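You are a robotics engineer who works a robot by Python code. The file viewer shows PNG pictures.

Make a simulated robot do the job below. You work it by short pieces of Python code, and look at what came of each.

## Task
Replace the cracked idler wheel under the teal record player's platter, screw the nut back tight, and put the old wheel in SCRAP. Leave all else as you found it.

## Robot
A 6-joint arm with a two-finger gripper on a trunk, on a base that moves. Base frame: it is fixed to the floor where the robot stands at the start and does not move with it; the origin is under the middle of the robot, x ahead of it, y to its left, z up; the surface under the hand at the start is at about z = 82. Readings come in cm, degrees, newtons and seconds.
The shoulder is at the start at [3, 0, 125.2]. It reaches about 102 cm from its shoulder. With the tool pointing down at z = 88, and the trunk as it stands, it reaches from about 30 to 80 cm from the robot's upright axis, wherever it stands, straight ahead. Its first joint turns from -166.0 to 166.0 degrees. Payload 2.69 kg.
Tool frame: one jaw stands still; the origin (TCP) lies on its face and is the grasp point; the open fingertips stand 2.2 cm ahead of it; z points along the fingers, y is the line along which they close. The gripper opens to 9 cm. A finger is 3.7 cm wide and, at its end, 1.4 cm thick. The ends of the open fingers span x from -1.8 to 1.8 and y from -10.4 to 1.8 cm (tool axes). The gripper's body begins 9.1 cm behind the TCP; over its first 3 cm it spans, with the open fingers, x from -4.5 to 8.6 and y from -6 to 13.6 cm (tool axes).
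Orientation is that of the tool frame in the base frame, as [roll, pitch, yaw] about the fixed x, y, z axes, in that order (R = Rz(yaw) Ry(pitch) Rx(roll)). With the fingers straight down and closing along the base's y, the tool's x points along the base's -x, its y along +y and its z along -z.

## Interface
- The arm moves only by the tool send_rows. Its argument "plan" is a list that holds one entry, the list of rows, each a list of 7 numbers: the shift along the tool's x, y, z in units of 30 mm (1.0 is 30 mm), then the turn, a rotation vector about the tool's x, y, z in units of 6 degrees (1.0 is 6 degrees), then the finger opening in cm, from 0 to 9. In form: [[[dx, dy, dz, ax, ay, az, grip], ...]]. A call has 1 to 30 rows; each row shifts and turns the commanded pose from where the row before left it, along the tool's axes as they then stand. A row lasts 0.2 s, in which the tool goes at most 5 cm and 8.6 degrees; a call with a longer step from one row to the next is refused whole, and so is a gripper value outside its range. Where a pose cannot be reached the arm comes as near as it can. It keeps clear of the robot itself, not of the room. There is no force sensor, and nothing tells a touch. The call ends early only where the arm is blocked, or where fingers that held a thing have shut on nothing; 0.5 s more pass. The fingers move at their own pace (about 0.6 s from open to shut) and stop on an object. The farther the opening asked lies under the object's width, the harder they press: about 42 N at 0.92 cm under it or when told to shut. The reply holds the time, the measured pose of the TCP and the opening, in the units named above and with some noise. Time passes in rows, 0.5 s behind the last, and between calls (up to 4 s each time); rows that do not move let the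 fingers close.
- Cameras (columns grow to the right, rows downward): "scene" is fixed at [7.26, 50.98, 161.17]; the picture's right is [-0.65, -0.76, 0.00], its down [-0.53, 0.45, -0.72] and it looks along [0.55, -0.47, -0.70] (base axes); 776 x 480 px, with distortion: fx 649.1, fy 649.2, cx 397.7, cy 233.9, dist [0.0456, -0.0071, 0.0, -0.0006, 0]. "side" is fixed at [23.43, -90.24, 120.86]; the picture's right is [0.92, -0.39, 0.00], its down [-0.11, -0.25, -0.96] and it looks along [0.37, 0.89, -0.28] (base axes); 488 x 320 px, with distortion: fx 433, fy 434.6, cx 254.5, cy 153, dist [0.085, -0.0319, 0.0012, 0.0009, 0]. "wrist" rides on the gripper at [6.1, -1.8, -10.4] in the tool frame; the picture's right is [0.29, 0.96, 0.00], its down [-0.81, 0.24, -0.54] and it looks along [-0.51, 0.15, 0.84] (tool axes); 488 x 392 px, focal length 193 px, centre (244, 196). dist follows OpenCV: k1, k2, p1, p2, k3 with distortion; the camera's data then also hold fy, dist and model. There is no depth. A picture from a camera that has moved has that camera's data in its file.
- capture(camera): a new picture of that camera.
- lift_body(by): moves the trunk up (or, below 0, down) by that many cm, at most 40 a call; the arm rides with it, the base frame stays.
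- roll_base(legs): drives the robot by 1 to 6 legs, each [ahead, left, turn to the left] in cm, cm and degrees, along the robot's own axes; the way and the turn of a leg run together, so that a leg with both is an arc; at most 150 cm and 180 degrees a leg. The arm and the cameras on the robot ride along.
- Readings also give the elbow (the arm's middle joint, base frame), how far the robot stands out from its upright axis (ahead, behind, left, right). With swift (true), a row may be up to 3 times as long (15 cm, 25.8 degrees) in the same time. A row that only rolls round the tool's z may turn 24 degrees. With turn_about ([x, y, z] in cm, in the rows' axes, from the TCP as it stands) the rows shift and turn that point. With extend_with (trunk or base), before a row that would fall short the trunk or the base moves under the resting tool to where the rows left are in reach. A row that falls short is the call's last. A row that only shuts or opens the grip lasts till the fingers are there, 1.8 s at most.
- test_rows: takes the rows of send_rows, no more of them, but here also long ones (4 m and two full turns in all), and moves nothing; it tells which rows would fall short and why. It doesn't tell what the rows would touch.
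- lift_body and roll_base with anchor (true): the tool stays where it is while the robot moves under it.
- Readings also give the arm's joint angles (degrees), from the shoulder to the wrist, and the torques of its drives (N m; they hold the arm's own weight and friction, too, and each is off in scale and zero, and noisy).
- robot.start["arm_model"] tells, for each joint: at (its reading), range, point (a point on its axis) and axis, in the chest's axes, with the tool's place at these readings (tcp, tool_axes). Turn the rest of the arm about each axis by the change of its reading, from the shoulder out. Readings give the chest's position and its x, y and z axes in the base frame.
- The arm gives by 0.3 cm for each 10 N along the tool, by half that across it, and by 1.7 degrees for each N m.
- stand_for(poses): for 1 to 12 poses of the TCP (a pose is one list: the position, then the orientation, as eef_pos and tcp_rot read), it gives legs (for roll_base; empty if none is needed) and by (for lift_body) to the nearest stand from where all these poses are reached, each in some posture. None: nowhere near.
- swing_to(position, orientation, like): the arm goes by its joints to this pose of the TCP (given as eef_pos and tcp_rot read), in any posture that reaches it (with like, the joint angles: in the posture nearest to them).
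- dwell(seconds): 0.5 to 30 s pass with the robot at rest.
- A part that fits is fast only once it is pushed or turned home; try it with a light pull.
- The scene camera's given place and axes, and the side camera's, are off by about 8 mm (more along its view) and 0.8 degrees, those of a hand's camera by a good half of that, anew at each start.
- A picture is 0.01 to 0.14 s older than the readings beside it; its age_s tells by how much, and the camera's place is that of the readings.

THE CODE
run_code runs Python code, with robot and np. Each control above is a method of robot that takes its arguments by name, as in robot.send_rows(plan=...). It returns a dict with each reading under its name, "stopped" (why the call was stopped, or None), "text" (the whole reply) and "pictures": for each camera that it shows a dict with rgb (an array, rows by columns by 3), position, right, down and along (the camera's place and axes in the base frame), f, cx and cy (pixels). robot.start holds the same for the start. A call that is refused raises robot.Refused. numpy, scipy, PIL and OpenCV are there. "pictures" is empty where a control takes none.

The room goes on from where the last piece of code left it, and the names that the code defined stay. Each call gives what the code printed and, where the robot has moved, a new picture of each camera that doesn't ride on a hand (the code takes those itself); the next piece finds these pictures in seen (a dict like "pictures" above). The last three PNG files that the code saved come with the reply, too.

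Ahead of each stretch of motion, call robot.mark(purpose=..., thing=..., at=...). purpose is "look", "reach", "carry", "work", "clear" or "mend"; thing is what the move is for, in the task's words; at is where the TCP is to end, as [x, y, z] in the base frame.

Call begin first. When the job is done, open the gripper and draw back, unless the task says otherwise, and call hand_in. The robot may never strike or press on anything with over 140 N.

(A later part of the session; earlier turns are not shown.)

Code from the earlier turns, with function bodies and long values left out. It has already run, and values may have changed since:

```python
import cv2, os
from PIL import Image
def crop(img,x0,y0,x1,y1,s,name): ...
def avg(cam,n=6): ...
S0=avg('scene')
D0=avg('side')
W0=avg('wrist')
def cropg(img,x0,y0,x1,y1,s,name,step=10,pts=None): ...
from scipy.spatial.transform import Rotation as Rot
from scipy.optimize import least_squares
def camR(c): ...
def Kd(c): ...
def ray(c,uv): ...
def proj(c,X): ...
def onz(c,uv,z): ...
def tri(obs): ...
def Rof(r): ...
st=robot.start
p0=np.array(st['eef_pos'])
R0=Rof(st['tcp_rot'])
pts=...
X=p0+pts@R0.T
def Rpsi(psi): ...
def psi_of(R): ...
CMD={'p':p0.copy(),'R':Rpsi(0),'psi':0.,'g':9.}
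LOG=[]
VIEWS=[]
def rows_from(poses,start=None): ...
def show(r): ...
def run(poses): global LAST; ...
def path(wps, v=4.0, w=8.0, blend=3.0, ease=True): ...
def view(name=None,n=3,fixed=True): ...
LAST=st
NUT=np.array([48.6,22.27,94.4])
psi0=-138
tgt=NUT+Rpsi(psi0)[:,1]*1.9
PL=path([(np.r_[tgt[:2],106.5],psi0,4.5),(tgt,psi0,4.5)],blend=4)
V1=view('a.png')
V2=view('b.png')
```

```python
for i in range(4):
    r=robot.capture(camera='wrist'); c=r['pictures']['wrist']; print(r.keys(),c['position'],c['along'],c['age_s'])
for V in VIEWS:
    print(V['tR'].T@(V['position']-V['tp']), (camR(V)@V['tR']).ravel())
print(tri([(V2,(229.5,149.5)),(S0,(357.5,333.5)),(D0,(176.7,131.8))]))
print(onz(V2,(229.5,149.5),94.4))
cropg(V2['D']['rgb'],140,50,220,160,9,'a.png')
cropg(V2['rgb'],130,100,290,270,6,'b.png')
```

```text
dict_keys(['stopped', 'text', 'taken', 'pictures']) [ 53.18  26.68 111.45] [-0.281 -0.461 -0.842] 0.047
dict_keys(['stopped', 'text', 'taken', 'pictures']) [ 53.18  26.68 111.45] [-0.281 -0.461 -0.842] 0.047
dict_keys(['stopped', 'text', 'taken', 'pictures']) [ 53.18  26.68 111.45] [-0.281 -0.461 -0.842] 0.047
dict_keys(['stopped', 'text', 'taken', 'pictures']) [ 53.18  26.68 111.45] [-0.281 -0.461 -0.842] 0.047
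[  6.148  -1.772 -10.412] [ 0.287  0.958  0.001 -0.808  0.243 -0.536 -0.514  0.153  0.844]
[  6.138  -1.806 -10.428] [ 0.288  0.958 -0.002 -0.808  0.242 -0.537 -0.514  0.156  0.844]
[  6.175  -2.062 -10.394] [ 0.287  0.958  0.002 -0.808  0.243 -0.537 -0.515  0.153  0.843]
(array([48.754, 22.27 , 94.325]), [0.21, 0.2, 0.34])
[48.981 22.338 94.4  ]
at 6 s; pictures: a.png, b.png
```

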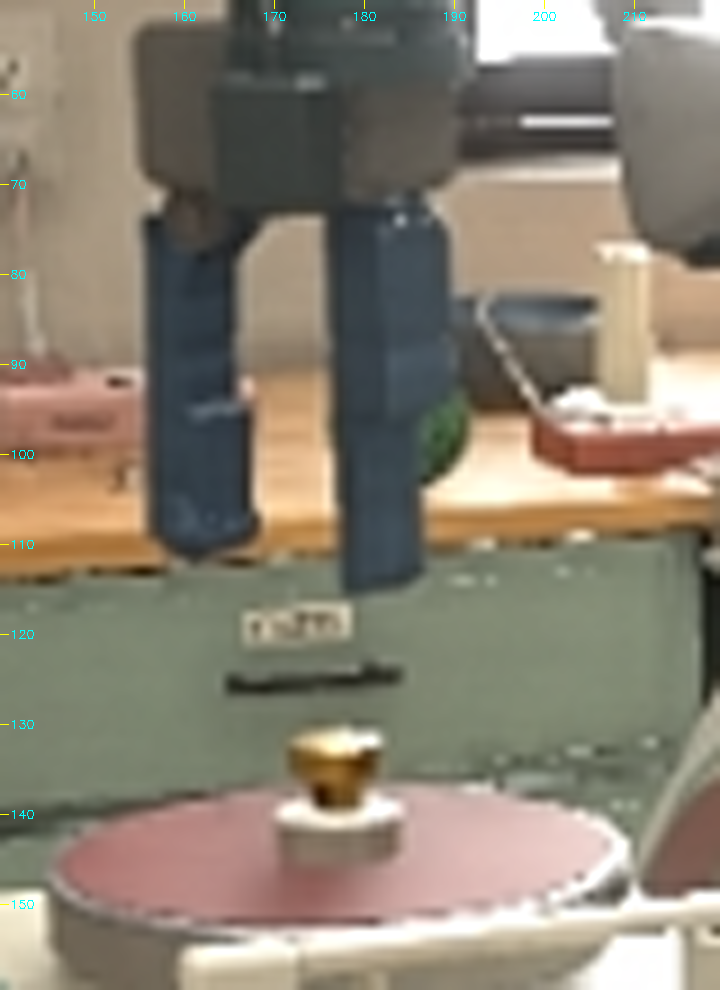

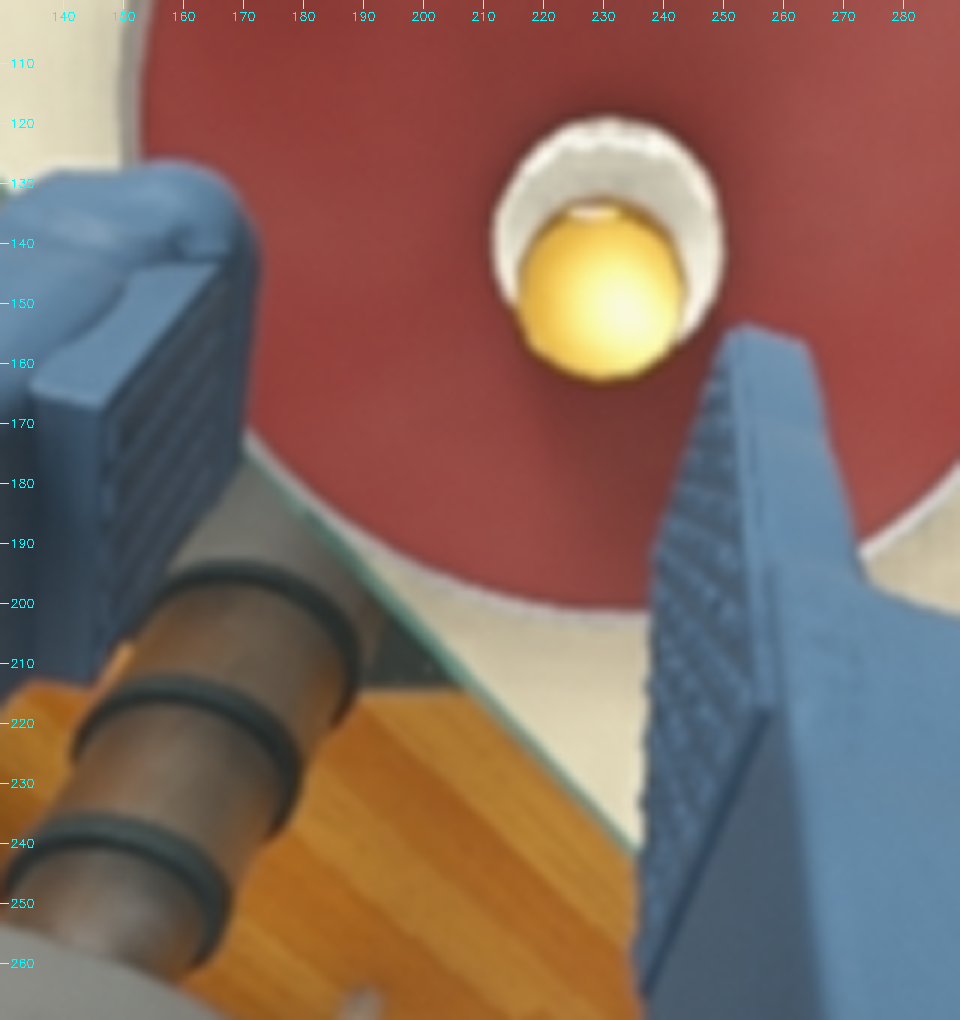

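```python
for V in VIEWS:
    print(V['cR'].T@(V['position']-V['cp']), (camR(V)@V['cR']).ravel())
Wt=dict(position=np.array([6.14,-1.83,-10.41]),f=192.6,cx=244,cy=196)
Mt=np.mean([camR(V)@V['tR'] for V in VIEWS],0); Wt.update(right=Mt[0],down=Mt[1],along=Mt[2])
def onax(c,uv,ax,val):
    o,v=ray(c,uv); return o+v*(val-o[ax])/v[ax]
for uv in [(166,143.5),(146.5,167.5),(157,143),(134.5,164)]: print(uv,onax(Wt,uv,0,1.8),onax(Wt,uv,0,1.5))
for uv in [(170,176),(146,212)]: print(uv,onax(Wt,uv,0,-1.8),onax(Wt,uv,0,-1.5))
for uv in [(251,155),(255,218),(264,157),(237.5,194),(235.5,264)]: print(uv,onax(Wt,uv,1,0),onax(Wt,uv,0,1.5),onax(Wt,uv,0,-1.5))
cropg(W0['rgb'],0,95,110,270,6,'a.png')
cropg(V1['rgb'],60,105,170,270,6,'b.png')
cropg(V2['rgb'],100,115,200,230,9,'c.png')
```

```text
[  6.13  -1.79 -10.42] [ 0.287  0.958 -0.001 -0.809  0.242 -0.535 -0.512  0.154  0.845]
[  6.396  -1.91  -10.55 ] [ 0.29   0.957  0.001 -0.806  0.244 -0.539 -0.516  0.156  0.842]
[  6.354  -2.113 -10.45 ] [ 0.287  0.958  0.001 -0.807  0.242 -0.539 -0.517  0.154  0.842]
(166, 143.5) [ 1.8   -5.002  0.057] [ 1.5   -5.222  0.78 ]
(146.5, 167.5) [ 1.8   -4.776 -2.995] [ 1.5   -4.98  -2.483]
(157, 143) [ 1.8   -5.384 -0.21 ] [ 1.5   -5.63   0.495]
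(134.5, 164) [ 1.8   -5.271 -2.962] [ 1.5   -5.508 -2.447]
(170, 176) [-1.8   -5.341  2.793] [-1.5   -5.209  2.294]
(146, 212) [-1.8   -5.247 -1.693] [-1.5   -5.118 -2.022]
(251, 155) [1.714 0.    2.369] [1.5   0.088 2.985] [-1.5    1.329 11.646]
(255, 218) [ 1.573  0.    -4.355] [ 1.5    0.029 -4.259] [-1.5    1.231 -0.282]
(264, 157) [ 3.267  0.    -1.881] [1.5   1.126 3.365] [-1.5    3.037 12.271]
(237.5, 194) [-1.776  0.     2.628] [ 1.5   -0.757 -2.767] [-1.5   -0.064  2.174]
(235.5, 264) [-1.388  0.    -4.348] [ 1.5   -0.702 -6.673] [-1.5    0.027 -4.257]
at 6 s; pictures: a.png, b.png, c.png
```

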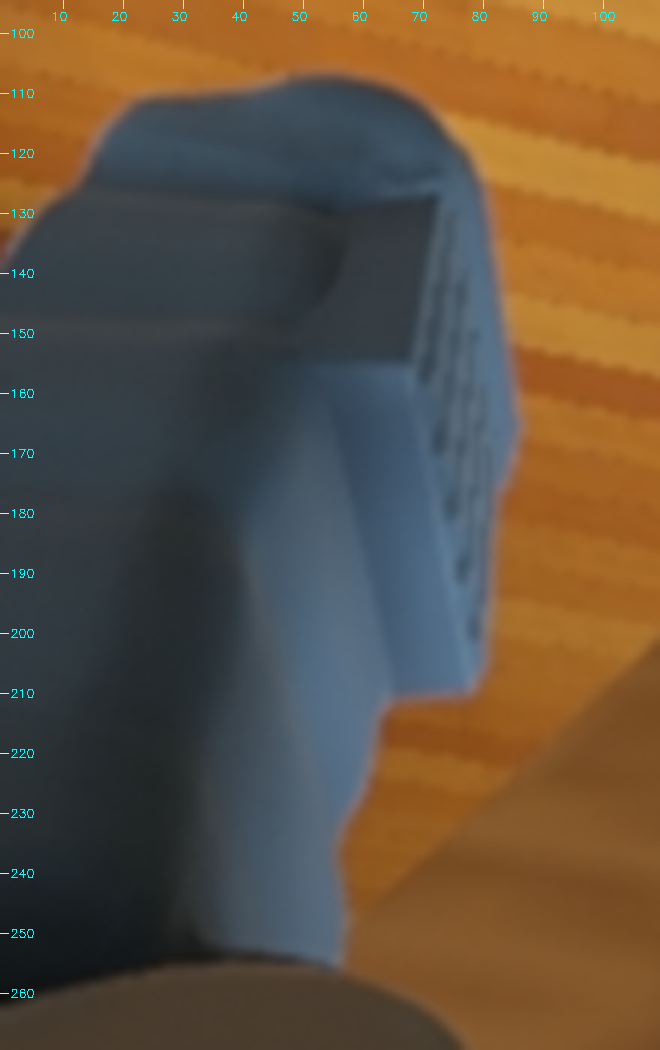

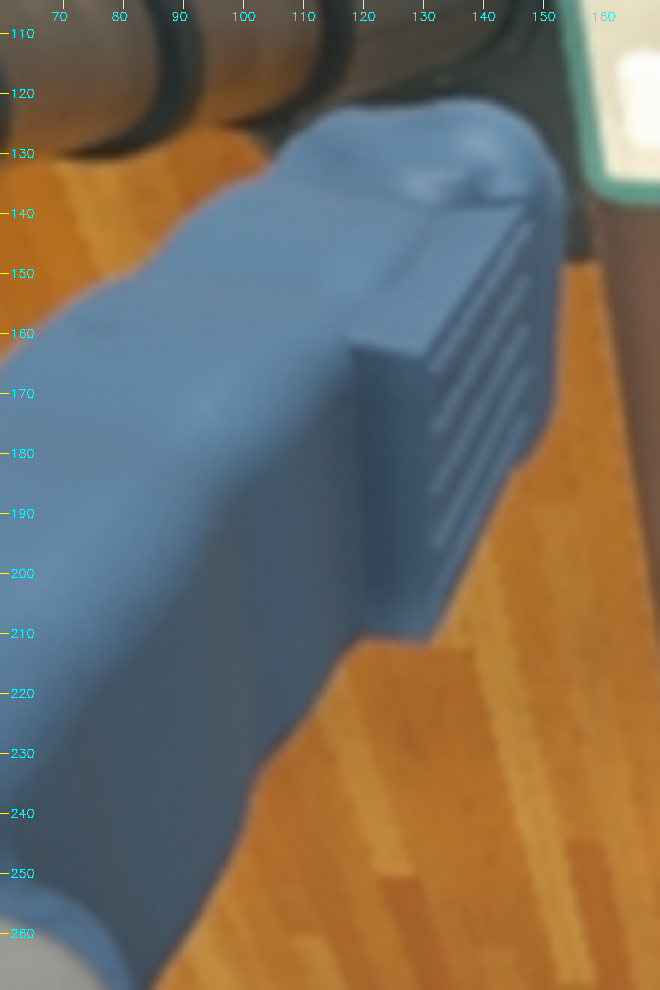

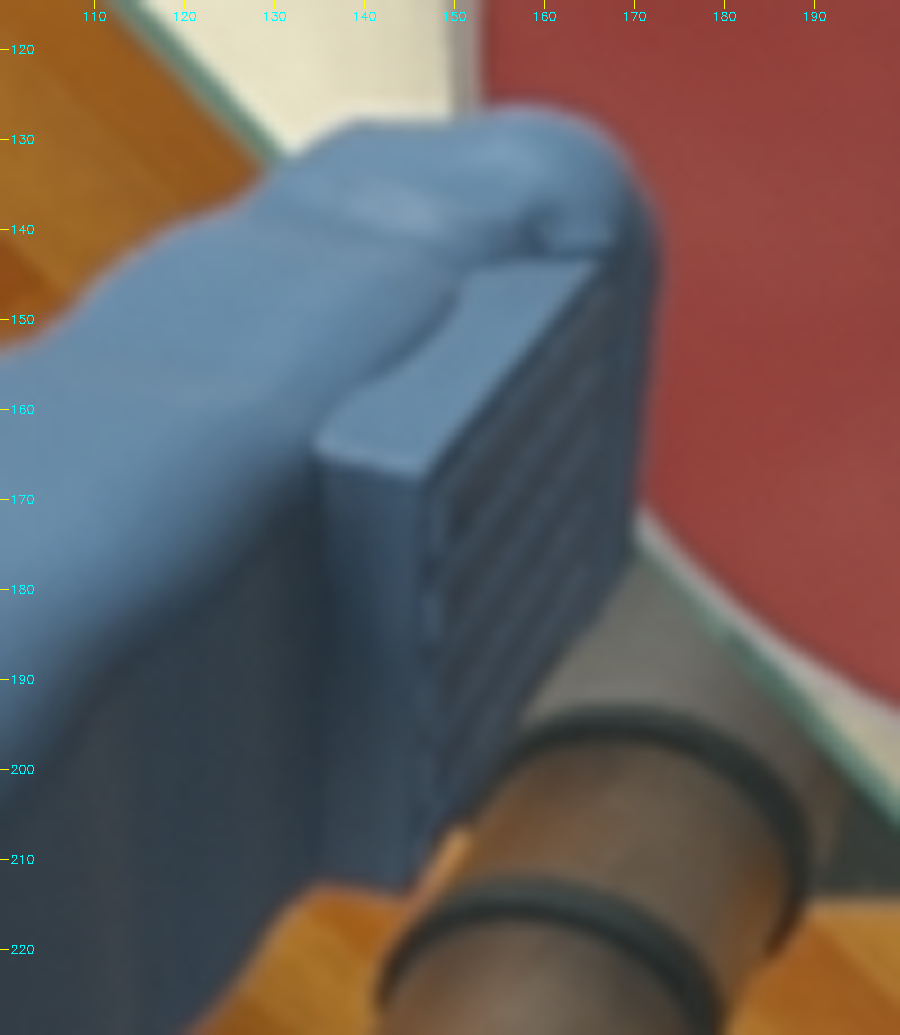

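```python
from scipy.ndimage import map_coordinates, gaussian_filter
MP=np.array([6.13,-1.84,-10.41])
_r=np.array([0.3,1,0]);_r/=np.linalg.norm(_r);_a=np.array([-0.5142,0.1543,0.8437]);_a/=np.linalg.norm(_a)
MR=np.array([_r,np.cross(_a,_r),_a])
def tcp_of(c):
    R=camR(c).T@MR; return np.array(c['position'])-R@MP,R
for V in VIEWS:
    p,R=tcp_of(V); print(p,V['tp']-p,p-V['cp'],Rot.from_matrix(R@V['cR'].T).as_rotvec(degrees=True))
def corr(c,x,wrist=False):
    R=camR(c); d=dict(c); d['position']=np.array(c['position'])+R.T@x[:3]
    R2=Rot.from_rotvec(x[3:6],degrees=True).as_matrix().T@R
    d['right'],d['down'],d['along']=R2
    if 'dist' not in c: d['cx']=243.5;d['cy']=195.5
    return d
def fproj(c,X):
    Y=(np.atleast_2d(X)-c['position'])@np.array([c['right'],c['down'],c['along']]).T
    x=Y[:,0]/Y[:,2];y=Y[:,1]/Y[:,2]
    if 'dist' in c:
        k1,k2,p1,p2,_=c['dist'];r2=x*x+y*y;f=1+k1*r2+k2*r2*r2
        x,y=x*f+2*p1*x*y+p2*(r2+2*x*x),y*f+p1*(r2+2*y*y)+2*p2*x*y
    return np.c_[c['f']*x+c['cx'],c.get('fy',c['f'])*y+c['cy']]
def circ(cx,cy,z,r,t): return np.c_[cx+r*np.cos(t),cy+r*np.sin(t),np.full_like(t,z)]
def rect(cx,cy,z,w,h,a,t):
    C=np.array([[-w,-h],[w,-h],[w,h],[-w,h],[-w,-h]])/2
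    i=np.floor(t).astype(int)%4;f=(t-np.floor(t))[:,None]
    q=C[i]*(1-f)+C[i+1]*f;a=np.radians(a)
    q=q@np.array([[np.cos(a),np.sin(a)],[-np.sin(a),np.cos(a)]])
    return np.c_[q[:,0]+cx,q[:,1]+cy,np.full(len(t),z)]
for nm,c,uv,z in [('mat',S0,(541,319),82.6),('mat',S0,(676,206),82.6),('mat',W0,(139,222),82.6),('mat',V1,(177,181),82.6),('mat',V1,(188,291),82.6),('mat',D0,(342,186.5),82.6),('mat',D0,(475,258),82.6),
   ('deck',V2,(109.5,107),88.2),('deck',V2,(357.5,186),88.2),('deck',V1,(160.5,134),88.2),('deck',V1,(294,145),88.2),('deck',S0,(258,360.5),88.2),('red',V2,(153,115),91.3),('red',V2,(310,125),91.3),('red',V2,(230,41),91.3),('red',V2,(230,201),91.3)]:
    print(nm,onz(c,uv,z))
```

```text
[ 56.418 -25.498 107.618] [ 0.022 -0.052  0.002] [-0.022  0.052 -0.002] [0.009 0.119 0.002]
[ 51.69    8.345 106.959] [-0.06  -0.005 -0.019] [-0.01   0.245  0.159] [-0.17   0.016  0.139]
[ 49.833  21.189 101.059] [ 0.137 -0.199  0.011] [-0.039  0.331  0.059] [-0.128  0.113 -0.027]
mat [40.283 -5.937 82.6  ]
mat [ 41.567 -44.182  82.6  ]
mat [ 86.001 -42.702  82.6  ]
mat [39.548 -5.392 82.6  ]
mat [ 40.35  -44.553  82.6  ]
mat [83.883 -3.959 82.6  ]
mat [ 84.954 -42.071  82.6  ]
deck [38.793 31.69  88.2  ]
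deck [59.734  7.194 88.2  ]
deck [39.473  5.602 88.2  ]
deck [59.655  6.35  88.2  ]
deck [57.916 32.322 88.2  ]
red [43.746 28.335 91.3  ]
red [56.533 19.453 91.3  ]
red [53.327 29.149 91.3  ]
red [44.56 15.94 91.3 ]
at 6 s; pictures: none, as the robot has not moved
```

```python
def fmask(c):
    m=np.zeros(c['rgb'].shape[:2],np.uint8)
    if 'dist' in c: return m
    cv2.fillPoly(m,[np.array([(248,150),(267,153),(277,190),(303,200),(358,335),(400,392),(0,392),(0,250),(95,260),(95,350),(230,360),(233,190)])],1)
    im=c['rgb'].astype(int); blue=((im[...,2]-im[...,0]>12)&(im[...,2]-im[...,1]>5)).astype(np.uint8)
    return np.maximum(m,cv2.dilate(blue,np.ones((7,7),np.uint8)))
def edges(c,cc,fun,ts,chan,sign,rng=3,thr=4):
    # find edge along the normal; chan(img)->scalar; sign=+1: chan high inside
    im=gaussian_filter(chan(c['rgb'].astype(float)),0.6);m=c.get('mask',fmask(c))
    X=fun(ts);ok=(X-cc['position'])@cc['along']>3
    uv=fproj(cc,X);uv2=fproj(cc,fun(ts+1e-4));T=uv2-uv;T/=np.linalg.norm(T,axis=1)[:,None]
    N=np.c_[-T[:,1],T[:,0]]  # outward for CCW seen from above
    s=np.arange(-rng-0.5,rng+0.51,0.125);out=[]
    H,W=im.shape
    for i in range(len(ts)):
        u,v=uv[i]
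        if not ok[i] or not(rng+2<u<W-rng-3 and rng+2<v<H-rng-3) or m[int(v),int(u)]: continue
        pr=map_coordinates(im,[v+s*N[i,1],u+s*N[i,0]],order=1)
        g=-sign*(pr[8:]-pr[:-8]);sc=s[4:-4];k=np.argmax(g)
        if g[k]<thr or k in(0,len(g)-1): continue
        w=np.clip(g-0.6*g[k],0,None)*(np.abs(sc-sc[k])<1.5);d=(w*sc).sum()/w.sum()
        out.append((ts[i],u+d*N[i,0],v+d*N[i,1],N[i,0],N[i,1]))
    return np.array(out).reshape(-1,5)
ch_red=lambda im:(im[...,0]-im[...,1])
ch_lum=lambda im:im@np.array([.3,.59,.11])
ch_R=lambda im:im[...,0]
ch_G=lambda im:im[...,1]
ch_yel=lambda im:(im[...,0]+im[...,1])/2-im[...,2]
PR={'red':np.array([48.9,22.3,91.3,8.1]),'deck':np.array([49.1,19.1,88.2,20.,26.,2.]),'mat':np.array([62.5,-24,82.6,44.5,38.5,2.]),'wh':np.array([77.2,-13.1,83.4,1.85])}
FN={'red':circ,'deck':rect,'mat':rect,'wh':circ}
tsr=np.concatenate([k+np.linspace(0.04,0.96,40) for k in range(4)]);tsc=np.linspace(0,2*np.pi,90,endpoint=False)
SP={'red':(tsc,ch_G,-1),'deck':(tsr,ch_R,1),'mat':(tsr,ch_G,1),'wh':(tsc[::4],ch_lum,1)}
CX={'w':np.zeros(6),'S':np.zeros(6),'D':np.zeros(6)}
def BA(OB,rngs=(6,4,3,2,2),extra=None):
    for rng in rngs:
        E=[]
        for c,k,names in OB:
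            cc=corr(c,CX[k])
            for n in names:
                ts,ch,sg=SP[n]
                E.append((c,k,n,edges(c,cc,lambda t:FN[n](*PR[n],t),ts,ch,sg,rng)))
        keys=[n for n in PR if any(e[2]==n for e in E)]
        x0=np.concatenate([CX[k] for k in 'wSD']+[PR[n] for n in keys])
        def unp(x):
            cx={k:x[6*i:6*i+6] for i,k in enumerate('wSD')};pr={};j=18
            for n in keys: pr[n]=x[j:j+len(PR[n])];j+=len(PR[n])
            return cx,pr
        def res(x,split=False):
            cx,pr=unp(x);rs=[]
            for c,k,n,e in E:
                if len(e)==0: rs.append(np.zeros(0));continue
                uv=fproj(corr(c,cx[k]),FN[n](*pr[n],e[:,0]))
                rs.append(((uv-e[:,1:3])*e[:,3:5]).sum(1))
            if split: return rs
            rs.append(cx['w']/np.r_[[.3]*3,[.3]*3]*0.5)
            for k in 'SD': rs.append(cx[k]/np.r_[.6,.6,1,[.6]*3]*0.5)
            if extra: rs.append(extra(cx,pr))
            return np.concatenate(rs)
        s=least_squares(res,x0,loss='soft_l1' if rng>3 else 'cauchy',f_scale=0.5)
        cx,pr=unp(s.x);CX.update(cx);PR.update(pr)
    for (c,k,n,e),r in zip(E,res(s.x,True)): print(k,n,len(e),np.round(np.median(np.abs(r)),2) if len(r) else None,np.round(np.median(r),2) if len(r) else None,end=' | ')
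    print();print(CX);print(PR)
    cov=np.linalg.inv(s.jac.T@s.jac)*0.25;print('sd',np.sqrt(np.diag(cov)))
    return E
S00=dict(S0);D00=dict(V2['D'])
m=np.zeros((320,488),np.uint8);m[148:172,155:230]=1;m[125:142,168:186]=1;m[140:165,143:228]|=0;D00['mask']=m
OB=[(W0,'w',['deck','mat']),(V1,'w',['red','deck','mat','wh']),(V2,'w',['red','deck','mat','wh']),(S00,'S',['red','deck','mat','wh']),(D00,'D',['mat','wh','deck'])]
E=BA(OB)
def overlay(c,k,name,s=2.4,box=None):
    pts=np.concatenate([fproj(corr(c,CX[k]),FN[n](*PR[n],SP[n][0])) for n in PR]);pts=pts[np.abs(pts).max(1)<2000]
    H,W=c['rgb'].shape[:2];cropg(c['rgb'],*(box or (0,0,W,H)),s,name,50,pts)
overlay(V2,'w','a.png');overlay(S0,'S','b.png',1.6);overlay(D00,'D','c.png')
```

```text
w deck 47 0.08 0.07 | w mat 90 0.07 0.04 | w red 39 0.09 0.08 | w deck 86 0.05 -0.01 | w mat 110 0.09 -0.07 | w wh 23 0.13 -0.01 | w red 69 0.12 0.02 | w deck 92 0.07 0.03 | w mat 44 0.13 0.0 | w wh 18 0.17 -0.02 | S red 88 0.14 -0.09 | S deck 124 0.12 0.01 | S mat 149 0.12 0.05 | S wh 23 0.08 0.01 | D mat 139 0.1 -0.01 | D wh 21 0.17 -0.03 | D deck 81 0.09 -0.04 | 
{'w': array([-0.096,  0.225,  0.126,  0.374, -0.135,  0.043]), 'S': array([ 1.35 ,  0.309, -2.021,  0.119, -0.585,  0.872]), 'D': array([-0.589, -0.079, -1.551, -0.14 ,  0.605, -0.362])}
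{'red': array([48.738, 22.157, 90.514,  8.273]), 'deck': array([48.889, 18.947, 87.593, 20.487, 26.574,  2.203]), 'mat': array([ 62.764, -24.31 ,  82.412,  45.532,  38.436,   1.607]), 'wh': array([ 77.612, -13.825,  83.153,   1.845])}
sd [0.036 0.19  0.293 0.035 0.042 0.065 0.125 0.268 0.259 0.055 0.067 0.062 0.145 0.346 0.152 0.069 0.083 0.046 0.033 0.028 0.349 0.01  0.03  0.027
 0.349 0.025 0.027 0.078 0.032 0.024 0.35  0.046 0.036 0.082 0.038 0.042 0.352 0.017]
at 6 s; pictures: a.png, b.png, c.png
```

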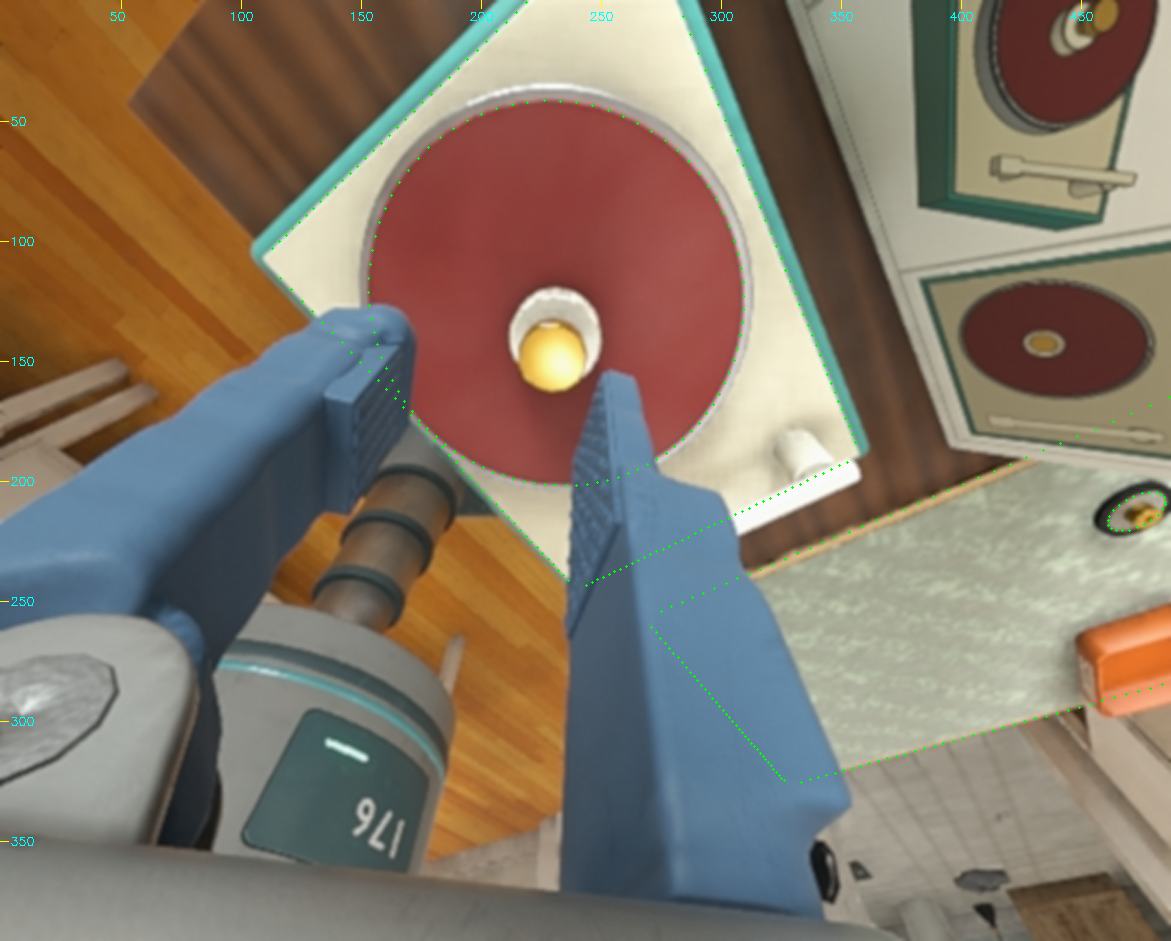

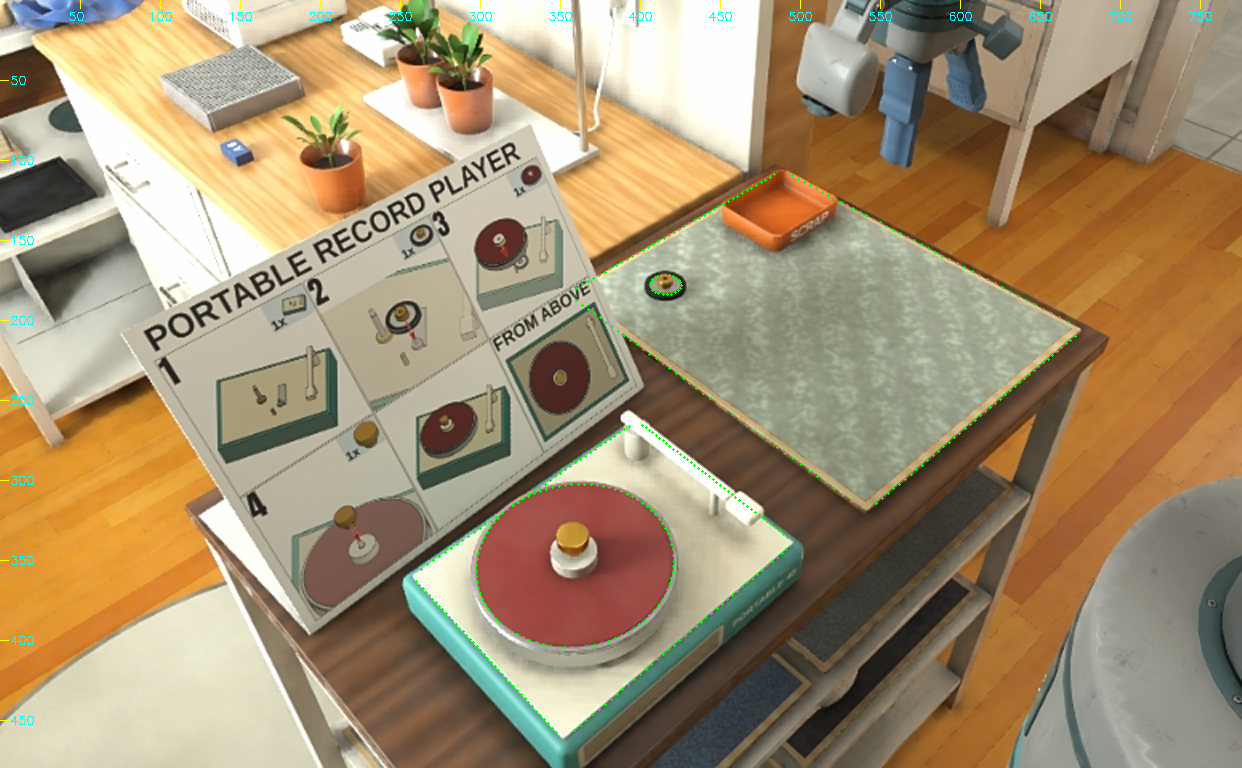

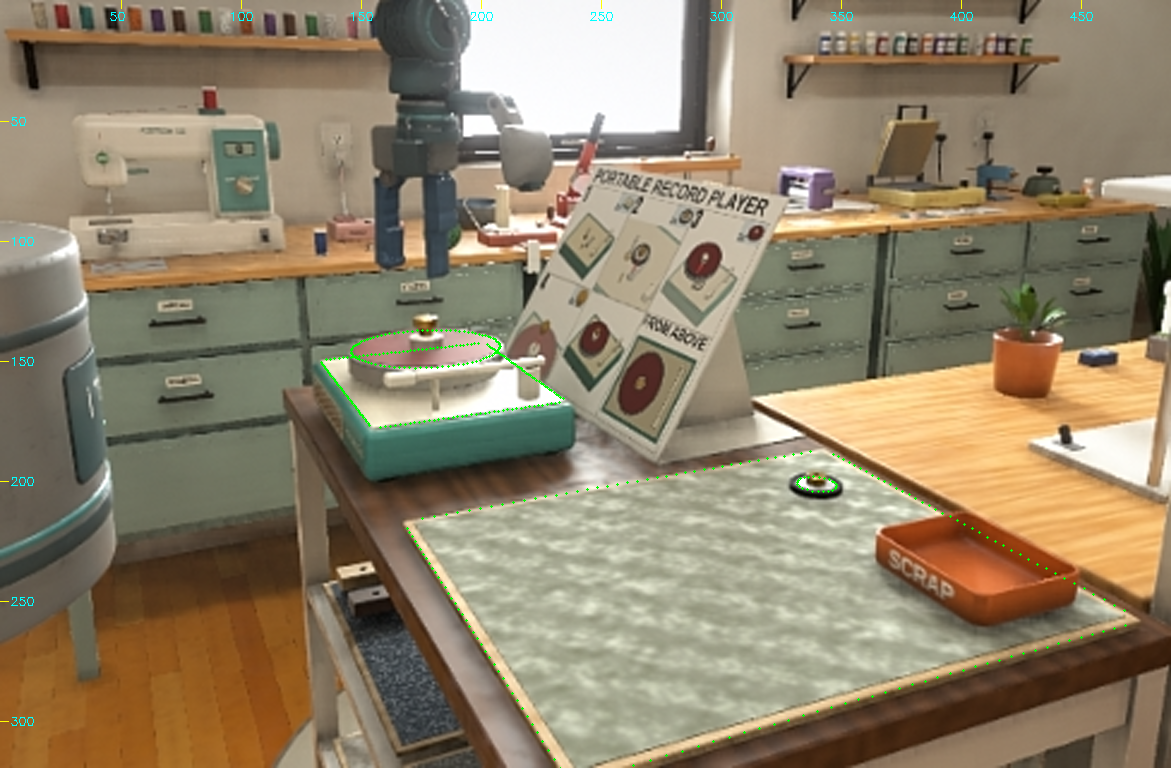

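```python
def C(c):
    k='w' if 'dist' not in c else ('S' if c['f']>600 else 'D'); return corr(c,CX[k])
tip=np.array([[x,y,2.2] for x in(-1.5,0,1.5) for y in (0,0.9)])
def tw(V,pts):
    p,R=tcp_of(V); return p+np.array(pts)@R.T
def panel(items,name):
    ims=[]
    for it in items:
        cropg(*it[:6],'/tmp/t.bmp',*it[6:]); ims.append(np.array(Image.open('/tmp/t.bmp')))
    H=max(i.shape[0] for i in ims)
    Image.fromarray(np.hstack([np.pad(i,((0,H-i.shape[0]),(0,4),(0,0))) for i in ims])).save(name)
its=[]
for V in VIEWS:
    uv=fproj(C(V['D']),tw(V,tip));u,v=uv.mean(0).astype(int);its.append((V['D']['rgb'],u-17,v-20,u+17,v+12,12,5,uv))
panel(its,'a.png')
its=[]
for V in VIEWS:
    uv=fproj(C(V['S']),tw(V,tip));u,v=uv.mean(0).astype(int);its.append((V['S']['rgb'],u-20,v-20,u+20,v+12,11,5,uv))
panel(its,'b.png')
print(tri([(C(V2),(229.7,149.3)),(C(S0),(357.5,333.5)),(C(D0),(176.7,131.8))]))
ax=PR['red'][:2];t=np.linspace(0,2*np.pi,30)
pts=np.concatenate([circ(*ax,93.75,1.3,t),circ(*ax,91.75,1.9,t),circ(*ax,90.5,1.9,t)])
panel([(V2['rgb'],205,112,255,170,9,10,fproj(C(V2),pts)),(S0['rgb'],338,320,378,368,11,10,fproj(C(S0),pts)),(D0['rgb'],165,125,190,150,18,5,fproj(C(D0),pts))],'c.png')
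```

```text
(array([48.738, 22.128, 93.984]), [0.0, 0.02, 0.02])
at 6 s; pictures: a.png, b.png, c.png
```

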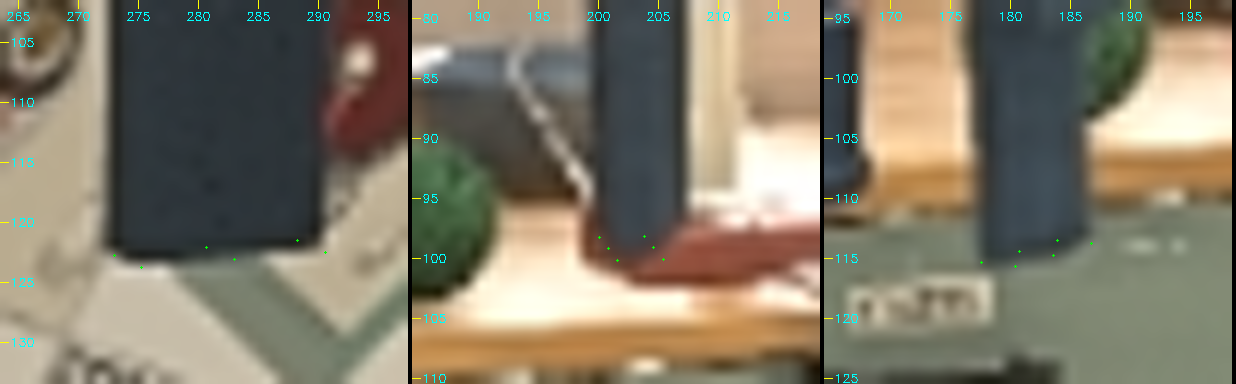

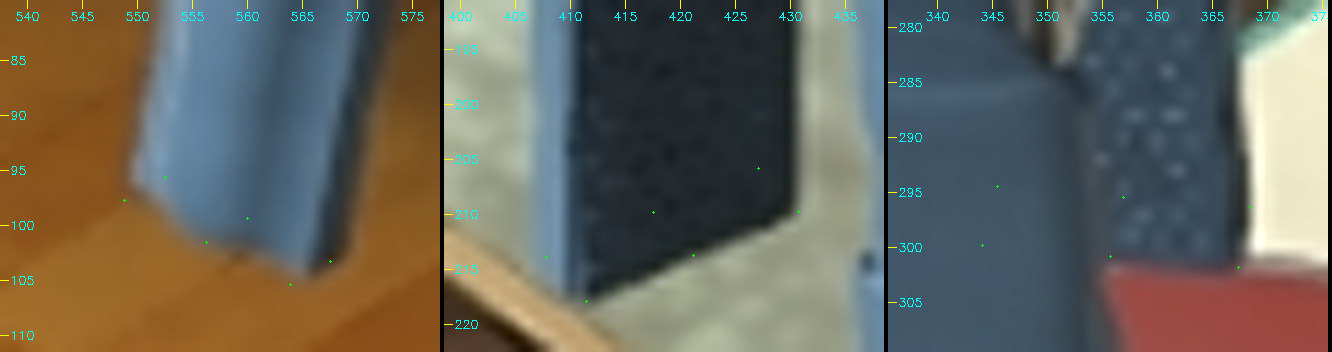

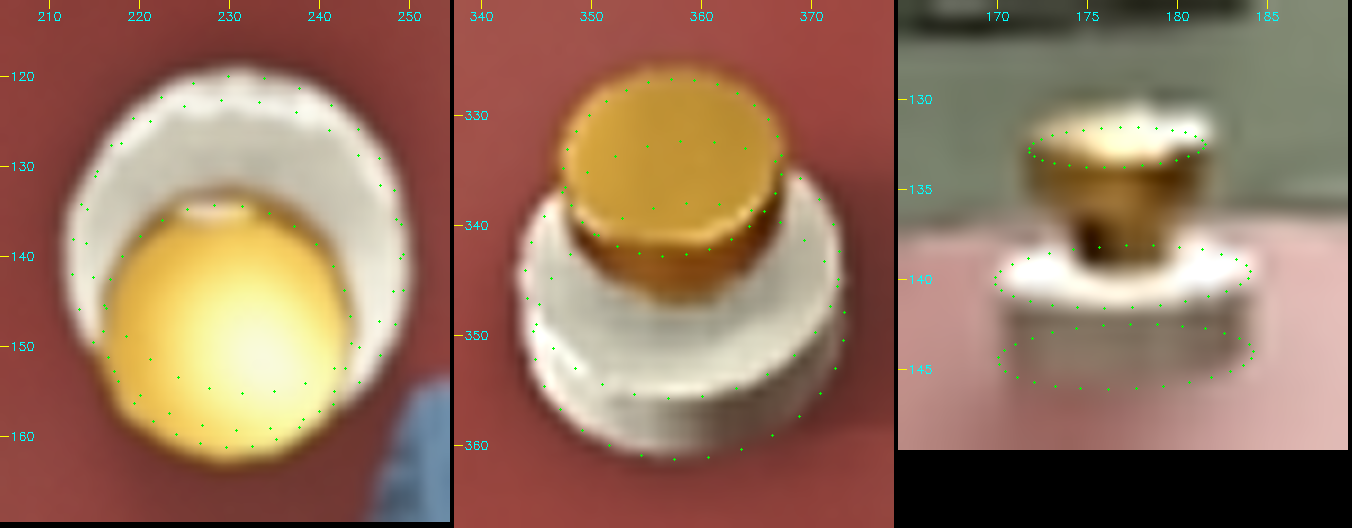

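```python
AX=np.array([48.738,22.145])
def off():
    c=robot.capture(camera='wrist')['pictures']['wrist'];p,R=tcp_of(c)
    print('   true',p,'off',p-CMD['p'],'rot',Rot.from_matrix(R@CMD['R'].T).as_rotvec(degrees=True));return p-CMD['p']
def at(ax,r,psi,z): return np.r_[ax[:2],z]+Rpsi(psi)[:,1]*r
OFF=off()
run(path([(at(AX,1.62,psi0,94.4)-OFF,psi0,3.6)],v=2.0))
OFF=off()
V3=view('a.png')
pts=np.concatenate([circ(*AX,93.95,1.33,t),circ(*AX,91.75,1.9,t)])
panel([(V3['rgb'],170,130,280,220,7,10,fproj(C(V3),pts)),(V3['D']['rgb'],150,110,200,155,12,5,fproj(C(D0),pts))],'c.png')
```

```text
true [ 49.833  21.189 101.059] off [-0.039  0.331  0.059] rot [-0.128  0.113 -0.027]
t 8.2 pos [49.92, 21.0, 94.66] rot [-180.0, 0.0, 42.0] gap 3.49 stop None
   err [0.059 0.39  0.319] rot err [ 0.  0. -0.] q [-24.0, 45.3, 0.0, 109.9, 0.0, 24.7, 162.0] tau [0.84, -26.68, -1.87, -6.95, 0.05, -0.06, -0.21]
   true [49.796 20.889 94.602] off [-0.065  0.279  0.261] rot [ 0.041  0.1   -0.021]
at 8 s; pictures: scene, side, a.png, c.png
```

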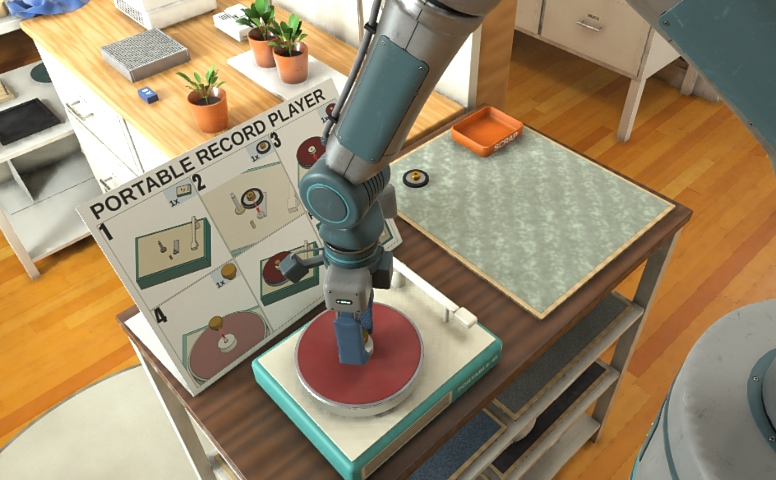

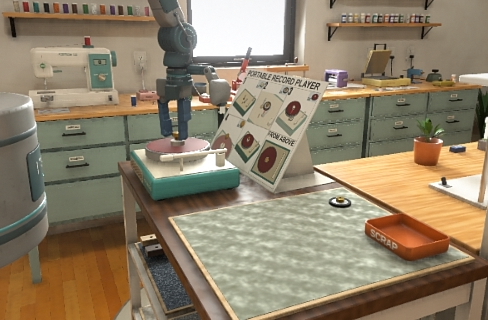

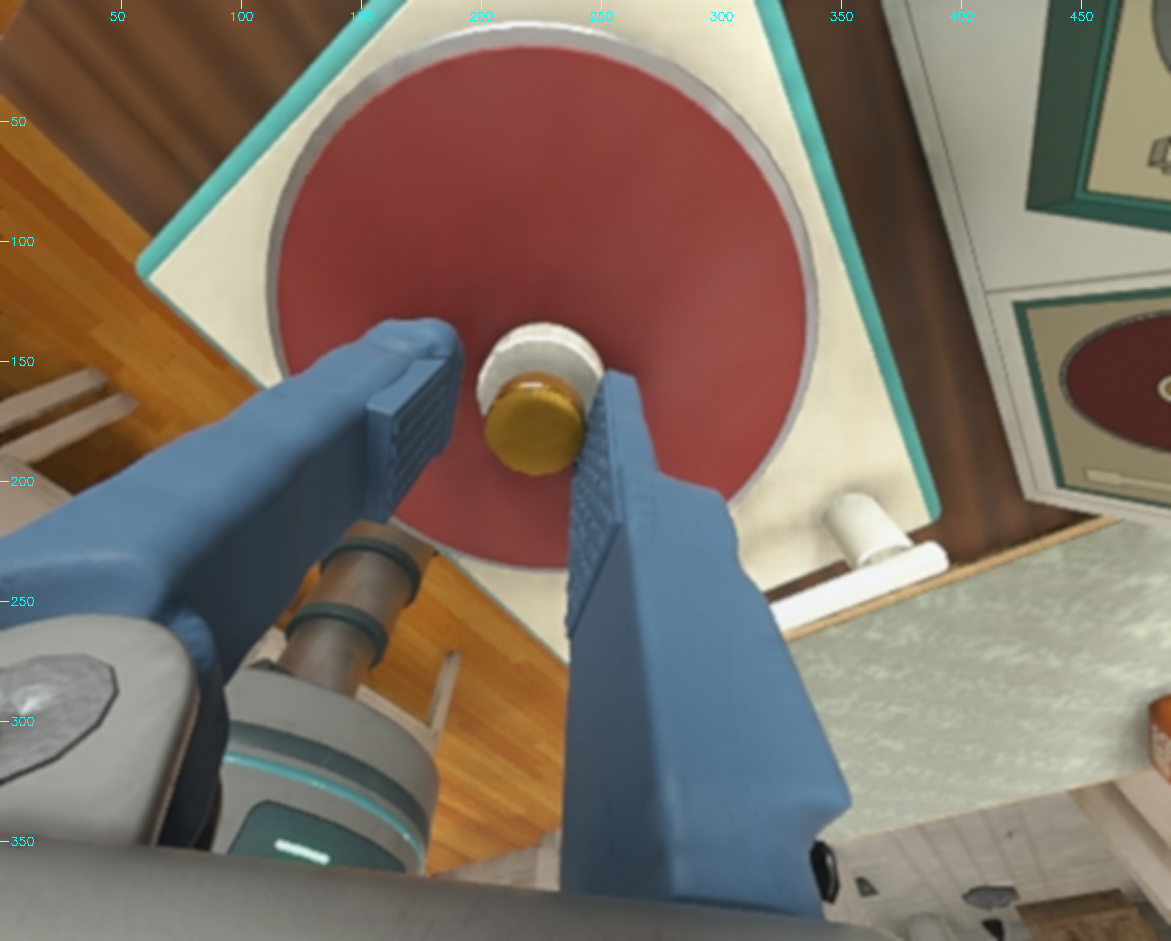

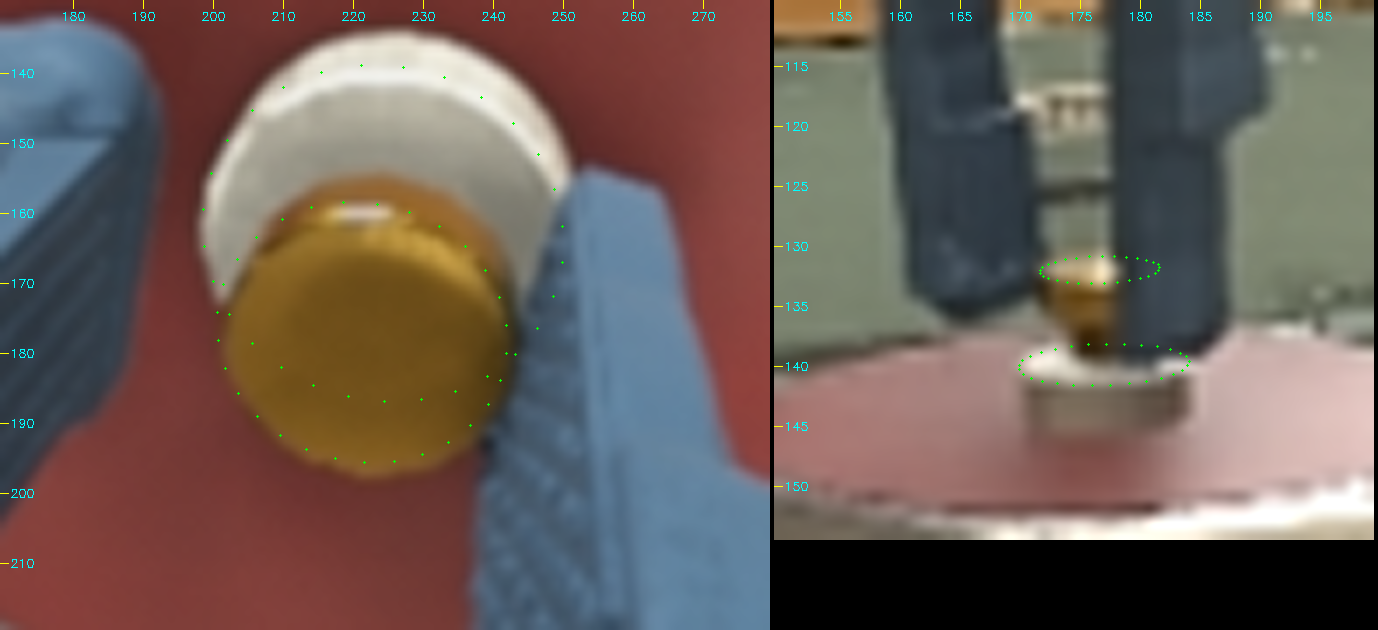

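```python
OB.append((V3,'w',['red','deck','mat']))
E=BA(OB,(3,2,2))
def fitcirc(views,x0,ts,ch,sg,free=(0,1,2,3),rngs=(4,2.5,2),thr=4,vb=True):
    x=np.array(x0,float);free=list(free)
    for rng in rngs:
        Es=[(C(c),edges(c,C(c),lambda t:circ(*x,t),ts(c) if callable(ts) else ts,ch,sg,rng,thr)) for c in views]
        def res(y):
            z=x.copy();z[free]=y
            return np.concatenate([((fproj(cc,circ(*z,e[:,0]))-e[:,1:3])*e[:,3:5]).sum(1) for cc,e in Es])
        s=least_squares(res,x[free],loss='cauchy',f_scale=0.4);x[free]=s.x
    if vb: print('fit',x,[len(e) for _,e in Es],'med',np.round(np.median(np.abs(s.fun)),2))
    return x
def far(ax,half=80,n=40,near=False):
    def f(c):
        d=np.array(ax[:2])-c['position'][:2];a=np.arctan2(d[1],d[0])+(np.pi if near else 0);return a+np.radians(np.linspace(-half,half,n))
    return f
ch_gb=lambda im:im[...,1]-im[...,2]
AX=PR['red'][:2].copy()
fitcirc([V2,V3],[*AX,93.9,1.38],far(AX),ch_gb,1,free=(2,3))
fitcirc([V3],[*AX,93.9,1.38],far(AX),ch_gb,1,free=(2,3))
fitcirc([V3,S0],[*AX,93.9,1.38],far(AX),ch_gb,1)
fitcirc([V3],[*AX,93.,1.39],far(AX,near=True,half=70),ch_gb,1,free=(2,3))
fitcirc([V3,S0],[*AX,90.5,1.9],far(AX,near=True,half=70),ch_G,1)
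p,R=tcp_of(V3);print(R.T@(np.r_[AX,93.4]-p))
print(LAST['chest position'],LOG[0][1]['chest position'],LOG[1][1]['chest position'])
off()
```

```text
w deck 46 0.06 0.02 | w mat 90 0.11 0.09 | w red 38 0.12 0.03 | w deck 86 0.08 0.05 | w mat 110 0.12 -0.02 | w wh 23 0.14 0.04 | w red 70 0.67 0.57 | w deck 92 0.47 -0.08 | w mat 42 0.49 0.12 | w wh 17 0.17 -0.17 | S red 89 0.12 -0.03 | S deck 124 0.09 -0.01 | S mat 150 0.13 -0.02 | S wh 23 0.13 0.07 | D mat 139 0.11 -0.0 | D wh 21 0.16 0.02 | D deck 81 0.1 -0.04 | w red 63 0.17 -0.11 | w deck 90 0.29 -0.06 | w mat 39 0.36 -0.23 | 
{'w': array([-0.144,  0.052,  0.744,  0.362,  0.061, -0.122]), 'S': array([ 1.673,  0.446, -1.164,  0.048, -0.749,  0.653]), 'D': array([-0.122,  0.336, -0.803, -0.142,  0.361, -0.43 ])}
{'red': array([48.724, 21.944, 90.149,  8.235]), 'deck': array([48.892, 18.743, 87.203, 20.344, 26.458,  2.486]), 'mat': array([ 62.868, -24.201,  82.061,  45.236,  38.183,   1.873]), 'wh': array([ 77.58 , -13.694,  82.769,   1.843])}
sd [0.037 0.26  0.407 0.034 0.04  0.063 0.124 0.358 0.345 0.057 0.067 0.062 0.138 0.476 0.174 0.071 0.081 0.046 0.035 0.026 0.483 0.01  0.031 0.025
 0.484 0.023 0.028 0.077 0.031 0.024 0.486 0.044 0.035 0.08  0.039 0.04  0.487 0.018]
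fit [48.724 21.944 93.64   1.281] [40, 31] med 0.21
fit [48.724 21.944 93.617  1.297] [31] med 0.11
fit [48.711 21.942 93.583  1.3  ] [31, 40] med 0.16
fit [48.724 21.944 92.074  1.083] [39] med 0.33
fit [48.746 21.956 90.261  1.936] [35, 39] med 0.06
[-0.091 -1.499  1.204]
[0.42, 0.19, 125.14] [0.36, 0.03, 125.21] [0.39, 0.2, 125.14]
   true [49.796 20.889 94.602] off [-0.065  0.279  0.261] rot [ 0.041  0.1   -0.021]
at 8 s; pictures: none, as the robot has not moved
```

```python
def adj(c,x):
    d=dict(c);d['position']=np.array(c['position'])+x[:3]
    M=camR(c)@Rot.from_rotvec(x[3:],degrees=True).as_matrix().T
    d['right'],d['down'],d['along']=M;return d
def C(c,cx=None,dx=None):
    k='w' if 'dist' not in c else ('S' if c['f']>600 else 'D')
    if k=='w': c=adj(c,c.get('dx',np.zeros(6)) if dx is None else dx)
    return corr(c,(cx or CX)[k])
def BA(OB,rngs=(3,2,2),sp=0.1,sr=0.1,zfix=87.6,vb=True):
    WV=[c for c,k,_ in OB if k=='w']
    for rng in rngs:
        E=[]
        for c,k,names in OB:
            cc=C(c)
            for n in names:
                ts,ch,sg=SP[n]
                E.append((c,k,n,edges(c,cc,lambda t:FN[n](*PR[n],t),ts,ch,sg,rng)))
        keys=[n for n in PR if any(e[2]==n for e in E)]
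        x0=np.concatenate([CX[k] for k in 'wSD']+[PR[n] for n in keys]+[c.get('dx',np.zeros(6)) for c in WV])
        def unp(x):
            cx={k:x[6*i:6*i+6] for i,k in enumerate('wSD')};pr={};j=18;dx={}
            for n in keys: pr[n]=x[j:j+len(PR[n])];j+=len(PR[n])
            for c in WV: dx[id(c)]=x[j:j+6];j+=6
            return cx,pr,dx
        def res(x,split=False):
            cx,pr,dx=unp(x);rs=[];cs={id(c):C(c,cx,dx.get(id(c))) for c,_,_ in OB}
            for c,k,n,e in E:
                if len(e)==0: rs.append(np.zeros(0));continue
                uv=fproj(cs[id(c)],FN[n](*pr[n],e[:,0]))
                rs.append(((uv-e[:,1:3])*e[:,3:5]).sum(1))
            if split: return rs
            r=np.concatenate(rs);rs=[np.sign(r)*0.4*np.sqrt(np.log1p((r/0.4)**2))/0.5]
            rs.append(cx['w']/np.r_[[.3]*3,[.3]*3])
            for k in 'SD': rs.append(cx[k]/np.r_[.6,.6,1,[.6]*3])
            for d in dx.values(): rs.append(d/np.r_[[sp]*3,[sr]*3])
            rs.append([(pr['deck'][2]-zfix)/0.05])
            return np.concatenate(rs)
        s=least_squares(res,x0,max_nfev=15)
        cx,pr,dx=unp(s.x);CX.update(cx);PR.update(pr)
        for c in WV: c['dx']=dx[id(c)]
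    if vb:
        for (c,k,n,e),r in zip(E,res(s.x,True)): print(k,n,len(e),np.round(np.median(np.abs(r)),2) if len(r) else None,end=' | ')
        print();print(CX);print(PR)
        for c in WV: print('dx',c['dx'])
        cov=np.linalg.inv(s.jac.T@s.jac);print('sd',np.sqrt(np.diag(cov))[:28])
    return E
E=BA(OB)
def tcpv(c): return tcp_of(adj(c,c.get('dx',np.zeros(6))))
AX=PR['red'][:2].copy()
for V in VIEWS:
    p,R=tcpv(V);print(p,'vs cmd',p-V['cp'],'vs read',p-V['tp'],R.T@(np.r_[AX,93.4]-p))
fitcirc([V2,V3,S0],[*AX,93.9,1.33],far(AX),ch_gb,1)
fitcirc([V3,S0],[*AX,90.5,1.9],far(AX,near=True,half=70),ch_G,1)
```

```text
w deck 52 0.07 | w mat 90 0.06 | w red 38 0.09 | w deck 86 0.05 | w mat 110 0.07 | w wh 23 0.15 | w red 69 0.13 | w deck 92 0.06 | w mat 44 0.13 | w wh 18 0.18 | S red 88 0.16 | S deck 124 0.12 | S mat 150 0.11 | S wh 23 0.11 | D mat 139 0.11 | D wh 21 0.18 | D deck 81 0.1 | w red 63 0.13 | w deck 92 0.11 | w mat 38 0.14 | 
{'w': array([ 0.092,  0.22 ,  0.393,  0.34 , -0.166,  0.012]), 'S': array([ 1.31 ,  0.185, -1.113,  0.081, -0.563,  0.831]), 'D': array([-0.463,  0.002, -0.626, -0.113,  0.57 , -0.366])}
{'red': array([48.901, 21.946, 90.535,  8.211]), 'deck': array([49.052, 18.748, 87.605, 20.305, 26.371,  2.209]), 'mat': array([ 62.806, -24.141,  82.479,  45.116,  38.113,   1.639]), 'wh': array([ 77.521, -13.724,  83.207,   1.828])}
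dx [ 0.035  0.04  -0.007 -0.051 -0.005 -0.002]
dx [-0.029 -0.052 -0.02   0.042  0.012  0.021]
dx [ 0.07  -0.024  0.056 -0.019  0.023 -0.012]
dx [-0.03   0.057 -0.053 -0.016 -0.052 -0.018]
sd [0.116 0.085 0.142 0.061 0.106 0.15  0.247 0.119 0.452 0.058 0.129 0.124 0.305 0.135 0.448 0.067 0.167 0.062 0.112 0.123 0.053 0.035 0.107 0.114
 0.049 0.087 0.113 0.173]
[ 56.454 -25.468 107.61 ] vs cmd [ 0.014  0.082 -0.01 ] vs read [ 0.014  0.082 -0.01 ] [ 7.525 47.425 14.19 ]
[ 51.662   8.3   106.933] vs cmd [-0.038  0.2    0.133] vs read [ 0.032 -0.04  -0.007] [13.004 -5.051 13.504]
[ 49.898  21.162 101.118] vs cmd [0.027 0.304 0.118] vs read [-0.072  0.172  0.048] [-0.19  -1.252  7.719]
[49.773 20.945 94.547] vs cmd [-0.087  0.335  0.206] vs read [-0.147 -0.055 -0.113] [ 0.021 -1.327  1.149]
fit [48.895 21.908 93.833  1.355] [40, 29, 40] med 0.15
fit [48.92  21.962 90.67   1.94 ] [35, 39] med 0.07
at 8 s; pictures: none, as the robot has not moved
```

```python
def gain(im,g=1.6): return np.clip(im.astype(float)*g,0,255).astype(np.uint8)
def Ctool():
    return corr(dict(position=MP,right=MR[0],down=MR[1],along=MR[2],f=192.6,cx=244,cy=196),CX['w'])
pp=np.array([[x,0,z] for x in(-1.5,1.5) for z in np.linspace(-4.2,2.2,9)]+[[x,0,z] for x in np.linspace(-1.5,1.5,7) for z in (-4.2,2.2)])
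uv=fproj(Ctool(),pp)
panel([(gain(V3['rgb']),228,145,270,215,14,5,uv),(gain(V1['rgb']),228,145,270,215,14,5,uv)],'a.png')
panel([(gain(V3['rgb']),228,205,270,275,14,5,uv),(gain(V1['rgb'],2.5),228,205,270,275,14,5,uv)],'b.png')
its=[]
for V in VIEWS[:3]:
    p,R=tcpv(V);uv=fproj(C(V['S']),p+tip@R.T);u,v=uv.mean(0).astype(int);its.append((V['S']['rgb'],u-20,v-40,u+20,v+12,11,5,np.r_[uv,fproj(C(V['S']),p+pp@R.T)]))
panel(its,'c.png')
```

```text
at 8 s; pictures: a.png, b.png, c.png
```

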